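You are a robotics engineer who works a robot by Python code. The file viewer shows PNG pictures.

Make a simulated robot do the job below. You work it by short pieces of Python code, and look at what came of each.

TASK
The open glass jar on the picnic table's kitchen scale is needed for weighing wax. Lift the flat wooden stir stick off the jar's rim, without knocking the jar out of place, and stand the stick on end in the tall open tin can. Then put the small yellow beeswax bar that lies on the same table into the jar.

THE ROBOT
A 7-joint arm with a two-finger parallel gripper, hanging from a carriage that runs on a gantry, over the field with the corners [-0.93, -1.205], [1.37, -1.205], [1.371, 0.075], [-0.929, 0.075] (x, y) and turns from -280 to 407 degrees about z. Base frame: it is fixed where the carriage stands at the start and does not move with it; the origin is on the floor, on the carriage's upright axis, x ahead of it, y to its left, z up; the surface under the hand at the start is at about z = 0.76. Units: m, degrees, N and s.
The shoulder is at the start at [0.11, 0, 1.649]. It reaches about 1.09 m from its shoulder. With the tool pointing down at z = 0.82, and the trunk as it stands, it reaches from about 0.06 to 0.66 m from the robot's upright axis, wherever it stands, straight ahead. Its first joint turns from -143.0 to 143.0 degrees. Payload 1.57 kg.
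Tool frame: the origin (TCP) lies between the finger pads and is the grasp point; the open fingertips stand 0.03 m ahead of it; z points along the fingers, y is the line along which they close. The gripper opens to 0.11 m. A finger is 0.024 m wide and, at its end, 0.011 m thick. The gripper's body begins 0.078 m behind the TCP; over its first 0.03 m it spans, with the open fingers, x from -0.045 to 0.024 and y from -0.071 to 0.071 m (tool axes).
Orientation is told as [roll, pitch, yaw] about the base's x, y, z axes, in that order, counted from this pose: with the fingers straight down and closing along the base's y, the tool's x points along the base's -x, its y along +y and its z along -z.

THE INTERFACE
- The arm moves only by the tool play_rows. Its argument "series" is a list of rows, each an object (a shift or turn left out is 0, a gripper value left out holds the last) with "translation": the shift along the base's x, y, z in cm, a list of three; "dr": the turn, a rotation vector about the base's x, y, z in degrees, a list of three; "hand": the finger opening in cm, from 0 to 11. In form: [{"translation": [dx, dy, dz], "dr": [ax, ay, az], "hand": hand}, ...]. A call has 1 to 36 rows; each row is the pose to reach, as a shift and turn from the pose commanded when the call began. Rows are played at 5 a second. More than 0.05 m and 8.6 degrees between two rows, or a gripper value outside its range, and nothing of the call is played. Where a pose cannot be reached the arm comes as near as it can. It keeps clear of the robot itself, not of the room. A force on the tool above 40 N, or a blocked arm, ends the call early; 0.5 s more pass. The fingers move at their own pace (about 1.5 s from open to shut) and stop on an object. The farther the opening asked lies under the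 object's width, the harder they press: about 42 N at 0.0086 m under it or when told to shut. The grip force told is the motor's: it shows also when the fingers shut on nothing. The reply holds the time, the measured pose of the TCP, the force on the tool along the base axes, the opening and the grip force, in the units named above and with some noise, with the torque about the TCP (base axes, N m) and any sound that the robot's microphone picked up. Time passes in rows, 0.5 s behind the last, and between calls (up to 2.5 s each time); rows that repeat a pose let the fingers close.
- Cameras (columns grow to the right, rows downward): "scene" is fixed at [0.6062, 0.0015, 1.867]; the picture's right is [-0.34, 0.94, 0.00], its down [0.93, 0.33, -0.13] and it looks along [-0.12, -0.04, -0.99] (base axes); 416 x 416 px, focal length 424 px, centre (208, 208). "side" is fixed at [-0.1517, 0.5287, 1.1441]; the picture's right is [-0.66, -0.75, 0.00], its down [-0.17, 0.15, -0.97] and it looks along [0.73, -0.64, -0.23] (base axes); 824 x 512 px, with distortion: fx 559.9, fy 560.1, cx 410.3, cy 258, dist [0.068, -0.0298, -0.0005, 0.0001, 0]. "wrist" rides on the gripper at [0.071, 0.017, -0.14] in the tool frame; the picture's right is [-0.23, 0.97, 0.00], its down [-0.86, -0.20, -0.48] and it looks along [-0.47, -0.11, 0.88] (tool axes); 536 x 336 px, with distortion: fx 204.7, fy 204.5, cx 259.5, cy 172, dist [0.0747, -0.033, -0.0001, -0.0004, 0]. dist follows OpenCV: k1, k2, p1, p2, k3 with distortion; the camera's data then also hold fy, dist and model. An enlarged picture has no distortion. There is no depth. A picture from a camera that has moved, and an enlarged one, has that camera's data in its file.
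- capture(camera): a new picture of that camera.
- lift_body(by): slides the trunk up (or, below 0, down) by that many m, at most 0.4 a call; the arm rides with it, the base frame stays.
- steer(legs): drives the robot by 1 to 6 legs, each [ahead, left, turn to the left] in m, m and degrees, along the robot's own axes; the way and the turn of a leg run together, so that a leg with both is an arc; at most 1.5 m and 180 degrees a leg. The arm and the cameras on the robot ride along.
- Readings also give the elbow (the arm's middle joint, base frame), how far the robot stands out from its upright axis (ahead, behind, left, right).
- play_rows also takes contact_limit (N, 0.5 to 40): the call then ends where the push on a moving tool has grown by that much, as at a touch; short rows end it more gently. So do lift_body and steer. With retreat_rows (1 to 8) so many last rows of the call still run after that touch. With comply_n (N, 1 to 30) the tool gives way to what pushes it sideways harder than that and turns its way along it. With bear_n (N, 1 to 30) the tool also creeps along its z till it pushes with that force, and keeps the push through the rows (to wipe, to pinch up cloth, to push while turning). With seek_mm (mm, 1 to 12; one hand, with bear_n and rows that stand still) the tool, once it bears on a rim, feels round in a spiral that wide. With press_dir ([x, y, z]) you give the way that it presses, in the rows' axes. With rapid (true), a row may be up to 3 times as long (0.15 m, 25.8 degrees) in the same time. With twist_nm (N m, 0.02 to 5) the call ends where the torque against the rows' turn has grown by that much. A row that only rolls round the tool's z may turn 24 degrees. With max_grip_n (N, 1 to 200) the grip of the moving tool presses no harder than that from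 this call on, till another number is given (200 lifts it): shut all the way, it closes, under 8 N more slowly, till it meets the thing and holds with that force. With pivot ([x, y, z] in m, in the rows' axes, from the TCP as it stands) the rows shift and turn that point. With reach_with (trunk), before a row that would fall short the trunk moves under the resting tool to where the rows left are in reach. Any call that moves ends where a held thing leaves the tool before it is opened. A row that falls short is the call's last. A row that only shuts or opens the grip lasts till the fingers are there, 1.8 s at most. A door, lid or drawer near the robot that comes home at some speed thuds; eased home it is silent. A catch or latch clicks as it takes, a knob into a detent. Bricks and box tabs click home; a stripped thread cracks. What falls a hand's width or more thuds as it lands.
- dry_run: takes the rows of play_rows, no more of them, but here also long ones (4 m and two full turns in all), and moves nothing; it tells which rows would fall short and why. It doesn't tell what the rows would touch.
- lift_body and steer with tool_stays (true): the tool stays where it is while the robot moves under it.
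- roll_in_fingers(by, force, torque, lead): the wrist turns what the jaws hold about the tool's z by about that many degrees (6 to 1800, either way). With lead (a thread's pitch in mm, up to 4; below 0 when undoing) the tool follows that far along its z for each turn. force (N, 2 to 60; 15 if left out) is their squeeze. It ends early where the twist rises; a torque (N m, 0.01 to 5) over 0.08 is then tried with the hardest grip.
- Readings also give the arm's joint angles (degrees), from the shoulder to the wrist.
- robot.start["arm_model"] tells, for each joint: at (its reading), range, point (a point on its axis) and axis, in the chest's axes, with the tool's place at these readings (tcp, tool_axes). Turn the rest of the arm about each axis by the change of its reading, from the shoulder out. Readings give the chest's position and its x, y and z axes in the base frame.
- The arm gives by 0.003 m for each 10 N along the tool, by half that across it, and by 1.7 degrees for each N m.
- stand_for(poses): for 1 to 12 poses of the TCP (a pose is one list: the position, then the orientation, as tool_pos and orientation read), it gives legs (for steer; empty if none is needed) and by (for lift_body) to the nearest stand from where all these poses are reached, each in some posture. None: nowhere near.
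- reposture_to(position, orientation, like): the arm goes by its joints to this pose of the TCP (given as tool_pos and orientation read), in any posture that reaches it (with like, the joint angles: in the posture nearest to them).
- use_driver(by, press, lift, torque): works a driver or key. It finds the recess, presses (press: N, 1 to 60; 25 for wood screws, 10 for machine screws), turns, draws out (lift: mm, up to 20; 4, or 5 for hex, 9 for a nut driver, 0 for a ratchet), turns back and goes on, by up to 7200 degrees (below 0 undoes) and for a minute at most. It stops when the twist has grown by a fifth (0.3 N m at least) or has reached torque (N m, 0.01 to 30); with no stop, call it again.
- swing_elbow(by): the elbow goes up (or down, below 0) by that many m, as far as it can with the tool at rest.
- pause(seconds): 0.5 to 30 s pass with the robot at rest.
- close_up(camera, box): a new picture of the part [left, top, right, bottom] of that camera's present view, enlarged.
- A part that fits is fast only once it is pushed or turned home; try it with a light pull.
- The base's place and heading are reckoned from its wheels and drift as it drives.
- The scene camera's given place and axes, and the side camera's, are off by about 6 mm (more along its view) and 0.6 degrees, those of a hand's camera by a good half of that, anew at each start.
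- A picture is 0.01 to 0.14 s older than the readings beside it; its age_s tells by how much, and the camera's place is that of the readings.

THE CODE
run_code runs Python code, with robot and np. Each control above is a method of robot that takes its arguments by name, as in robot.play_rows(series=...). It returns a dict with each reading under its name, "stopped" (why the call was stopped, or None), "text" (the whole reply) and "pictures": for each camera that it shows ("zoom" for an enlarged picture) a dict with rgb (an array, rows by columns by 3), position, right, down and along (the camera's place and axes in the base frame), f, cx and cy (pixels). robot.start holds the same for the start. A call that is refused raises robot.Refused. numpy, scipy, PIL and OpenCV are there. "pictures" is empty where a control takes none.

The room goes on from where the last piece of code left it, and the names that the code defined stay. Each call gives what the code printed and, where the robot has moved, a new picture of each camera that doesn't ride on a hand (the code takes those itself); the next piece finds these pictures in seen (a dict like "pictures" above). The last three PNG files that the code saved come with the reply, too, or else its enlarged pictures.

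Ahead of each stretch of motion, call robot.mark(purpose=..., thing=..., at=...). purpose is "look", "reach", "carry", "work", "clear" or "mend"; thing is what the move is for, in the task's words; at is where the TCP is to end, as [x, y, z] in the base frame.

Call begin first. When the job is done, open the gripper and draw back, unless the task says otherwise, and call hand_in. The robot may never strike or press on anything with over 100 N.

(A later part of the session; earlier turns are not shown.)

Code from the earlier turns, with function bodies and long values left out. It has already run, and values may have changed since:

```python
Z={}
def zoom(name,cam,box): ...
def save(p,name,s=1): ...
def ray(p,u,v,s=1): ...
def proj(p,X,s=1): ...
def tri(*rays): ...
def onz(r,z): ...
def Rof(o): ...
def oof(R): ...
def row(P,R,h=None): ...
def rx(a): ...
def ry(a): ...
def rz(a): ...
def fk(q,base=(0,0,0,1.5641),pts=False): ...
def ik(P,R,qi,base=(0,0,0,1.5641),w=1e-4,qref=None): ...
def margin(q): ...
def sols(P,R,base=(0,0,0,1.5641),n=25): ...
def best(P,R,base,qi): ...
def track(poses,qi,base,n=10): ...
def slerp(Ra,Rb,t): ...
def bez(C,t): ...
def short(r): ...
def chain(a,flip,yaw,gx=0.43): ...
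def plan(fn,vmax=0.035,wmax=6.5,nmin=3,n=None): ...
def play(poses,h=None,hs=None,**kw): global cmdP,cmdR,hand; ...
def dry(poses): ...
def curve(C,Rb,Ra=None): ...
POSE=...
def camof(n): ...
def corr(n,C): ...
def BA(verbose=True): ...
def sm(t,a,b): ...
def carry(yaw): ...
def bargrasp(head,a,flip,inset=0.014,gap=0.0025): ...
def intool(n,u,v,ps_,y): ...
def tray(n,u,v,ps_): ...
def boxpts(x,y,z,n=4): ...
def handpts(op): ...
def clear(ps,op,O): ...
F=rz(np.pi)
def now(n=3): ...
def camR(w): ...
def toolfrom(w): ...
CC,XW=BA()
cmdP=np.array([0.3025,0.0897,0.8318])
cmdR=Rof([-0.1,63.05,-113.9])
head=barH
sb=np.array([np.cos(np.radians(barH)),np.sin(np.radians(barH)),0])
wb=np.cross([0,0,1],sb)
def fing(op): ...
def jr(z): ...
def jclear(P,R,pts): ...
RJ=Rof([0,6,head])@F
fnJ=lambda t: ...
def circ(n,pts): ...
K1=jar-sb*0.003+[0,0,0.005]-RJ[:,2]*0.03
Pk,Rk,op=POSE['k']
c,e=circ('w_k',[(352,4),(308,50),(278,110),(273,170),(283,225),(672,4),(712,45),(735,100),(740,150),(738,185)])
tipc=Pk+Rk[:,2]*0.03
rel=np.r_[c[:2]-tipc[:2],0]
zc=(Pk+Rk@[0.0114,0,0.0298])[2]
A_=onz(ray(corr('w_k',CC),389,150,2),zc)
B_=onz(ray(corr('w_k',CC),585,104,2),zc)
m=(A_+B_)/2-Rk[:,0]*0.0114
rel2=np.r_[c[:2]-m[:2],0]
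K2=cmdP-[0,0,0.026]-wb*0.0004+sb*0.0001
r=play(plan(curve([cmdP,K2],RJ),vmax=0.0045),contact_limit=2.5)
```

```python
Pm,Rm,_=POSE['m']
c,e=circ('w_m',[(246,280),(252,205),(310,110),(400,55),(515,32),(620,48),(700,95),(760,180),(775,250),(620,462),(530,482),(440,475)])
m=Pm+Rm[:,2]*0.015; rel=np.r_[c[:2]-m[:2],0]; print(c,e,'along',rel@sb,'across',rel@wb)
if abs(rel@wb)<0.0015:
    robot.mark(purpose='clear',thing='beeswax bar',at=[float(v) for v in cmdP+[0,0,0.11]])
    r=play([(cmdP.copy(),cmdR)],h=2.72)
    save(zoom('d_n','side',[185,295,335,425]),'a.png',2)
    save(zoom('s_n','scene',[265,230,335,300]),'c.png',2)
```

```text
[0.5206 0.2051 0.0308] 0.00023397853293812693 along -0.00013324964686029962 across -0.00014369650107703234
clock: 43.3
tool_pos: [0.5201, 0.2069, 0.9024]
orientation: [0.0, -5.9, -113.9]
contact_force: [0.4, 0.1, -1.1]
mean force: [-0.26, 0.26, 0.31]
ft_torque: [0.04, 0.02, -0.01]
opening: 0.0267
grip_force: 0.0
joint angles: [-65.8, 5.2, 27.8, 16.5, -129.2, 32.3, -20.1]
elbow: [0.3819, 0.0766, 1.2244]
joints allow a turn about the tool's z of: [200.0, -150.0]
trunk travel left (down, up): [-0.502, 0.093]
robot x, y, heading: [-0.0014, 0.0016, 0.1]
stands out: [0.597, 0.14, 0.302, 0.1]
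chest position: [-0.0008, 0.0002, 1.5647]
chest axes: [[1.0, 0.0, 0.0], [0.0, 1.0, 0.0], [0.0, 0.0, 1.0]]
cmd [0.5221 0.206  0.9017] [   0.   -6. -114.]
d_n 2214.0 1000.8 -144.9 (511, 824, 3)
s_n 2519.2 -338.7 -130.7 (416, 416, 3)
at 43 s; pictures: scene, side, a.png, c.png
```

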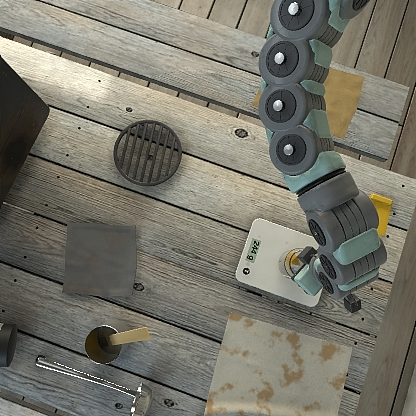

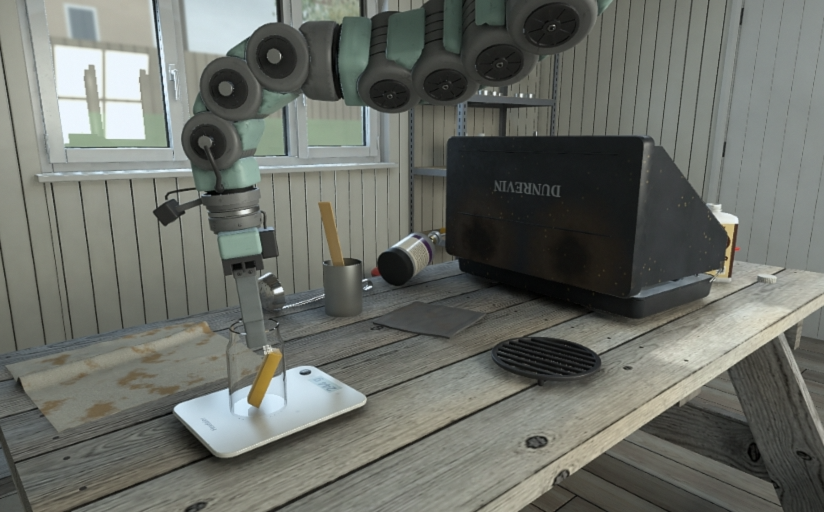

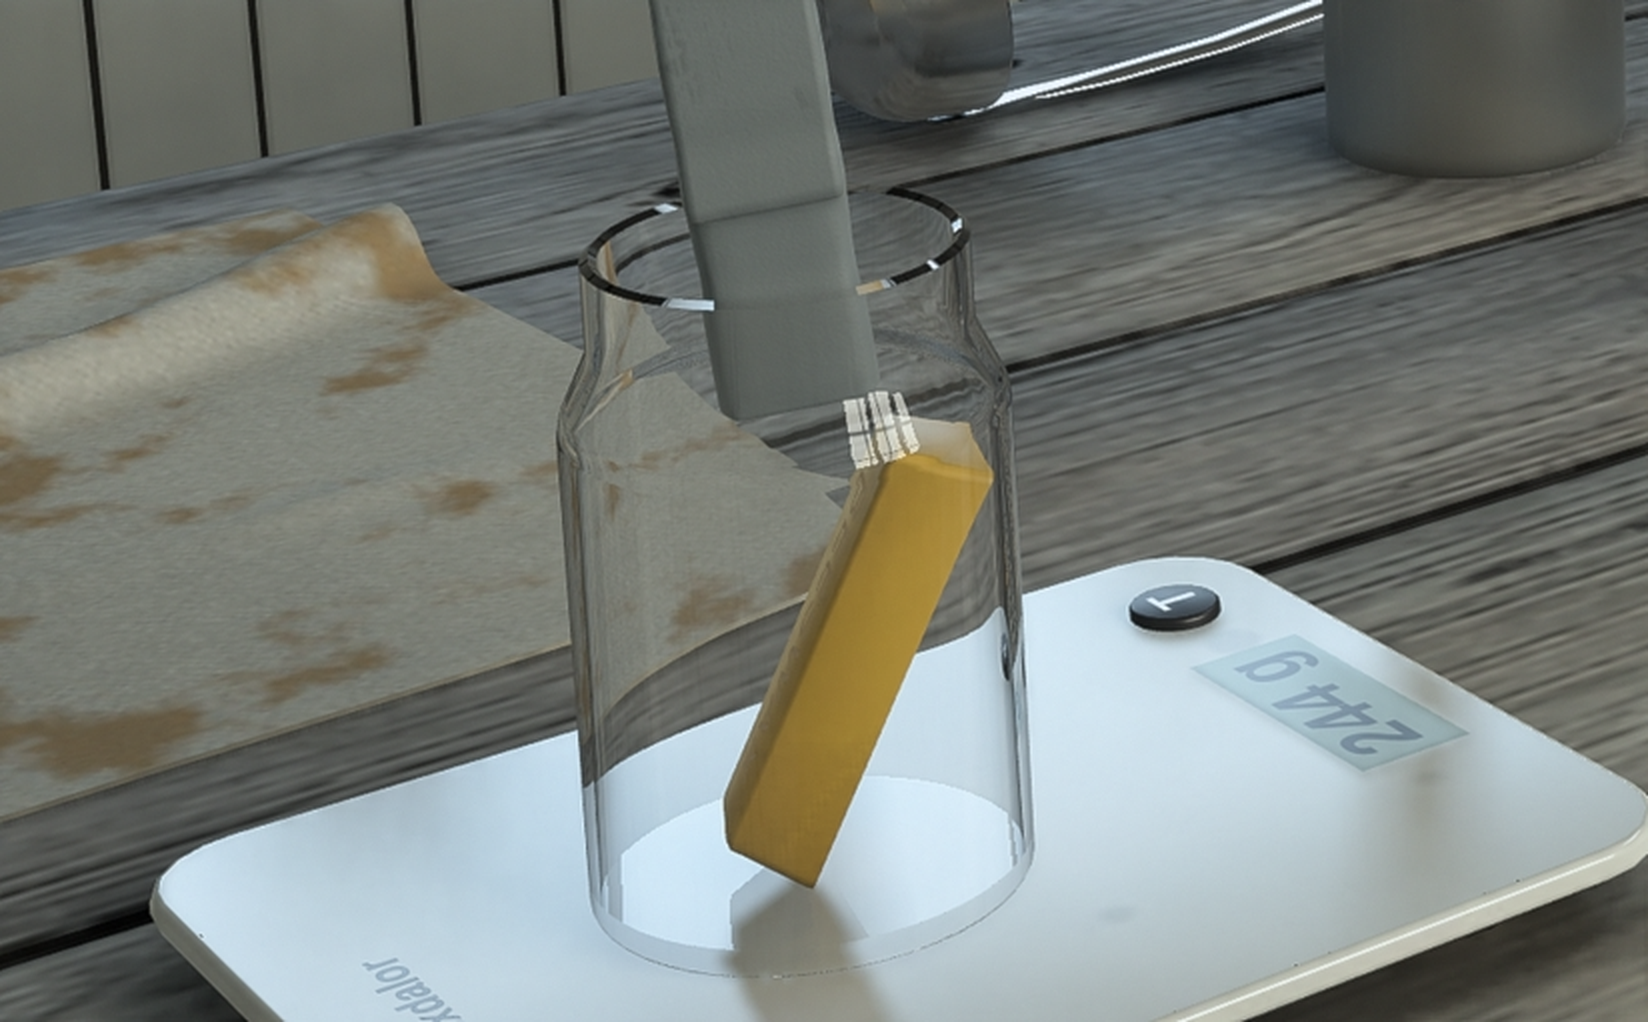

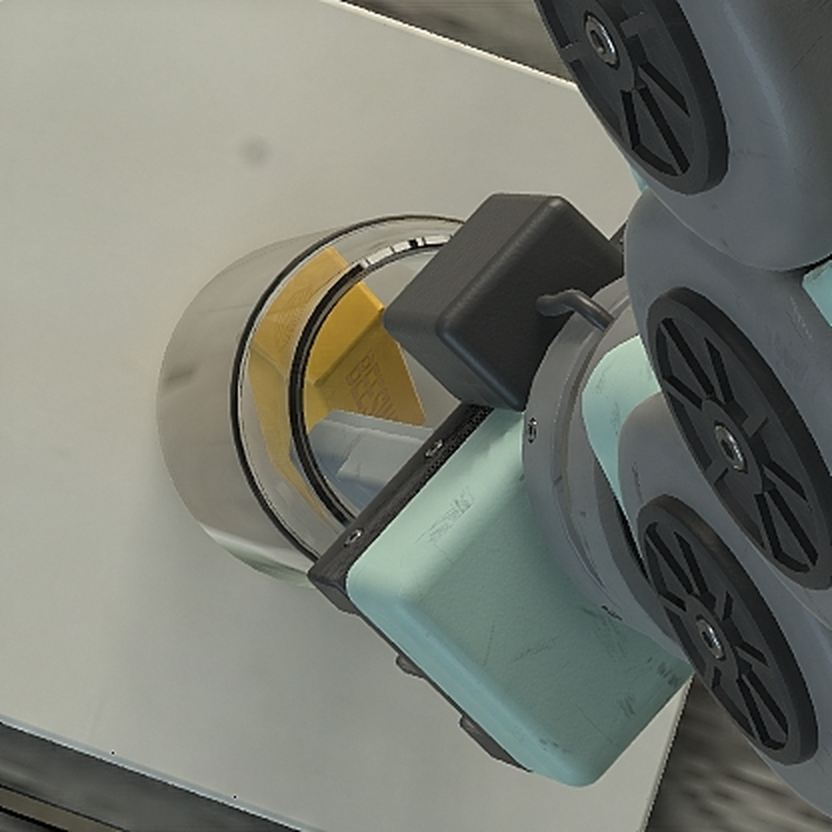

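```python
U1=cmdP-RJ[:,2]*0.03; U2=cmdP+[0,0,0.125]; RU=Rof([0,-4,head])@F
C=[cmdP,cmdP-RJ[:,2]*0.05,U2]
ps=[(cmdP.copy(),cmdR)]+plan(lambda t:(bez(C,t),slerp(RJ,RU,sm(t,0.35,1))),vmax=0.016)
hs=[2.0 if P[2]<cmdP[2]+0.06 else 7.0 for P,R in ps]
d=dry(ps); print(d,[round(float(P[2]),3) for P,R in ps],hs)
if d=='every row is in reach':
    robot.mark(purpose='clear',thing='beeswax bar',at=[float(v) for v in U2])
    r=play(ps,hs=hs)
    save(zoom('d_f','side',[160,190,420,440]),'a.png',2)
    save(zoom('s_f','scene',[265,230,335,300]),'b.png',2)
    save(zoom('s_f2','scene',[65,300,155,390]),'c.png',2)
```

```text
every row is in reach [0.902, 0.904, 0.912, 0.926, 0.942, 0.957, 0.972, 0.987, 1.002, 1.016, 1.025, 1.027] [2.0, 2.0, 2.0, 2.0, 2.0, 2.0, 7.0, 7.0, 7.0, 7.0, 7.0, 7.0]
clock: 46.4
tool_pos: [0.5199, 0.2072, 1.0284]
orientation: [0.1, 4.1, -114.0]
contact_force: [-0.8, 1.0, -0.3]
ft_torque: [0.04, -0.03, 0.0]
opening: 0.0697
grip_force: 0.0
joint angles: [-43.1, 5.3, 31.3, 26.2, -112.4, 36.0, -8.5]
elbow: [0.393, 0.0065, 1.2793]
joints allow a turn about the tool's z of: [180.0, -160.0]
trunk travel left (down, up): [-0.502, 0.093]
robot x, y, heading: [-0.0014, 0.0016, 0.1]
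stands out: [0.582, 0.14, 0.278, 0.117]
chest position: [-0.0001, -0.0001, 1.564]
chest axes: [[1.0, 0.0, 0.0], [0.0, 1.0, 0.0], [0.0, 0.0, 1.0]]
cmd [0.5221 0.206  1.0267] [   0.    4. -114.]
d_f 1150.4 655.9 139.4 (511, 824, 3)
s_f 2519.2 -338.7 -130.7 (416, 416, 3)
s_f2 1959.4 661.0 -425.2 (416, 416, 3)
at 46 s; pictures: scene, side, a.png, b.png, c.png
```

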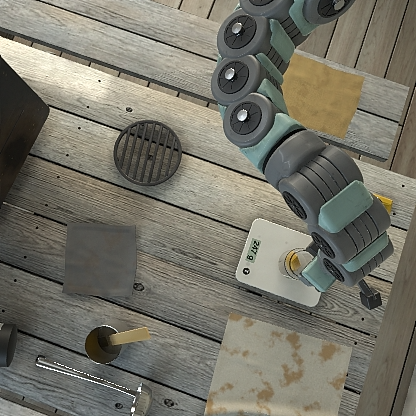

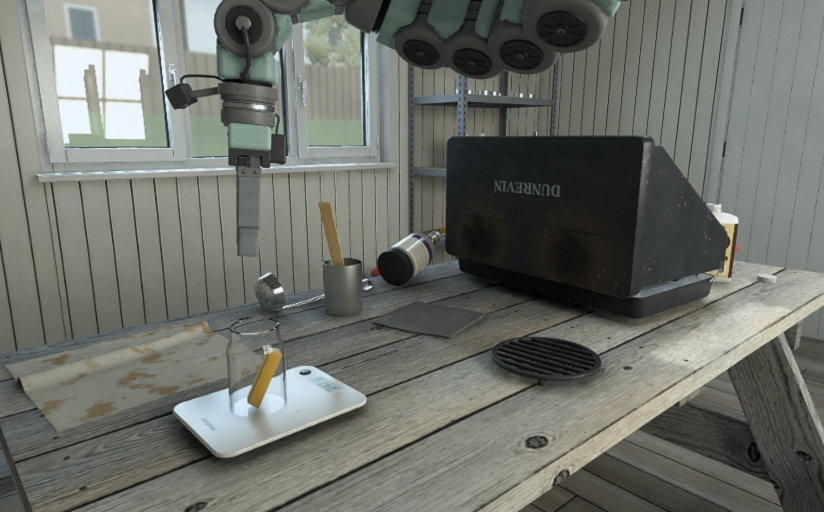

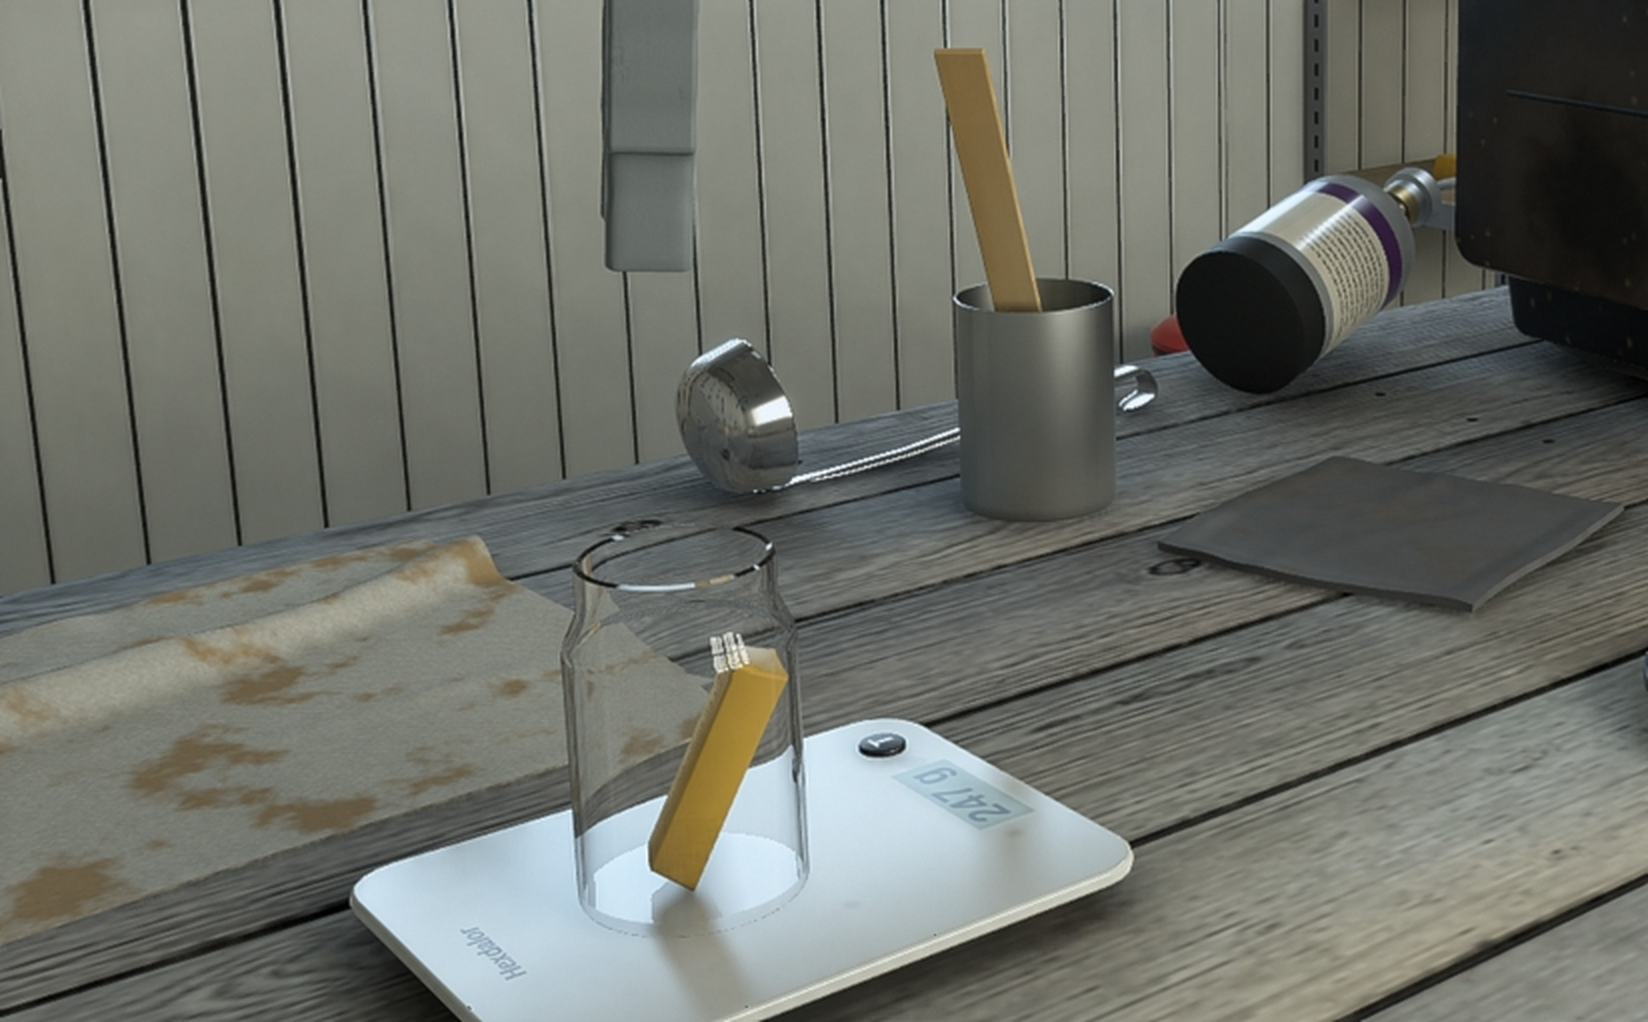

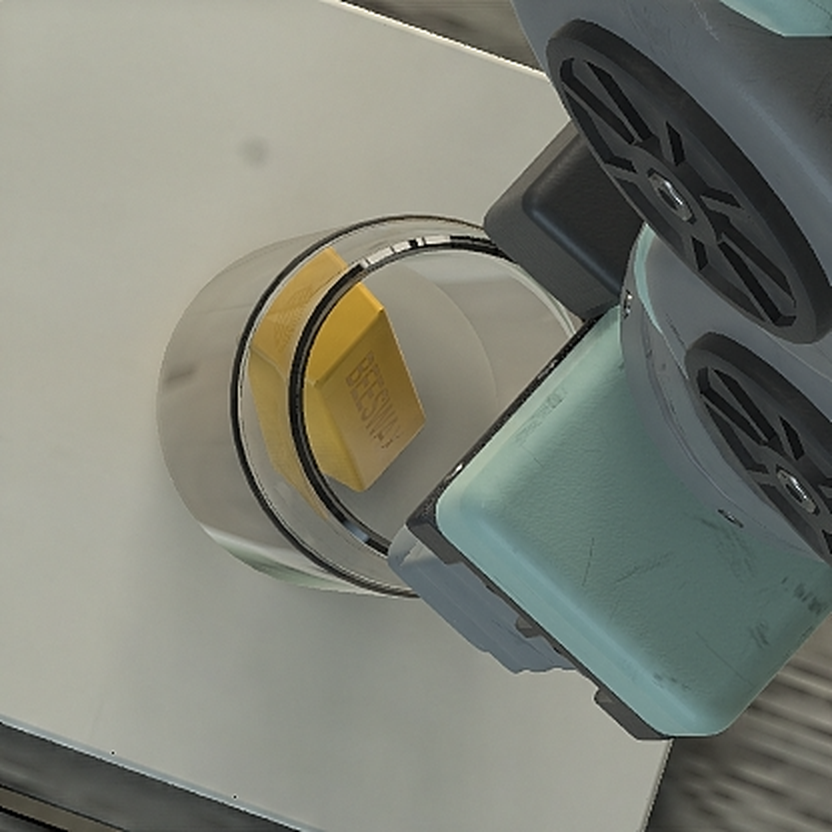

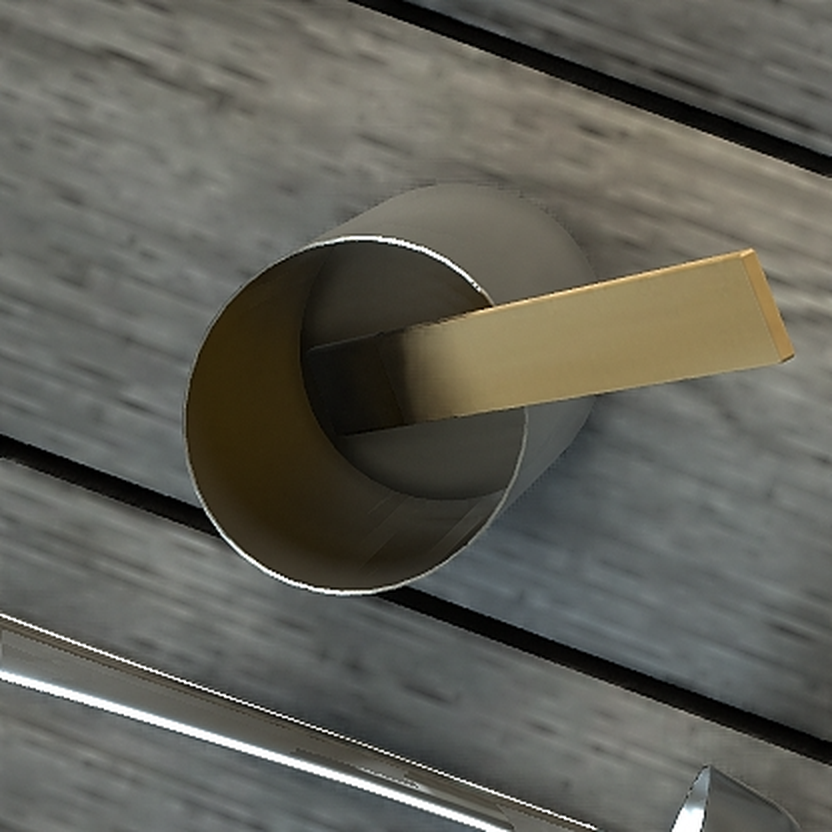

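Request:
hand_in()

```text
Handed in.
```

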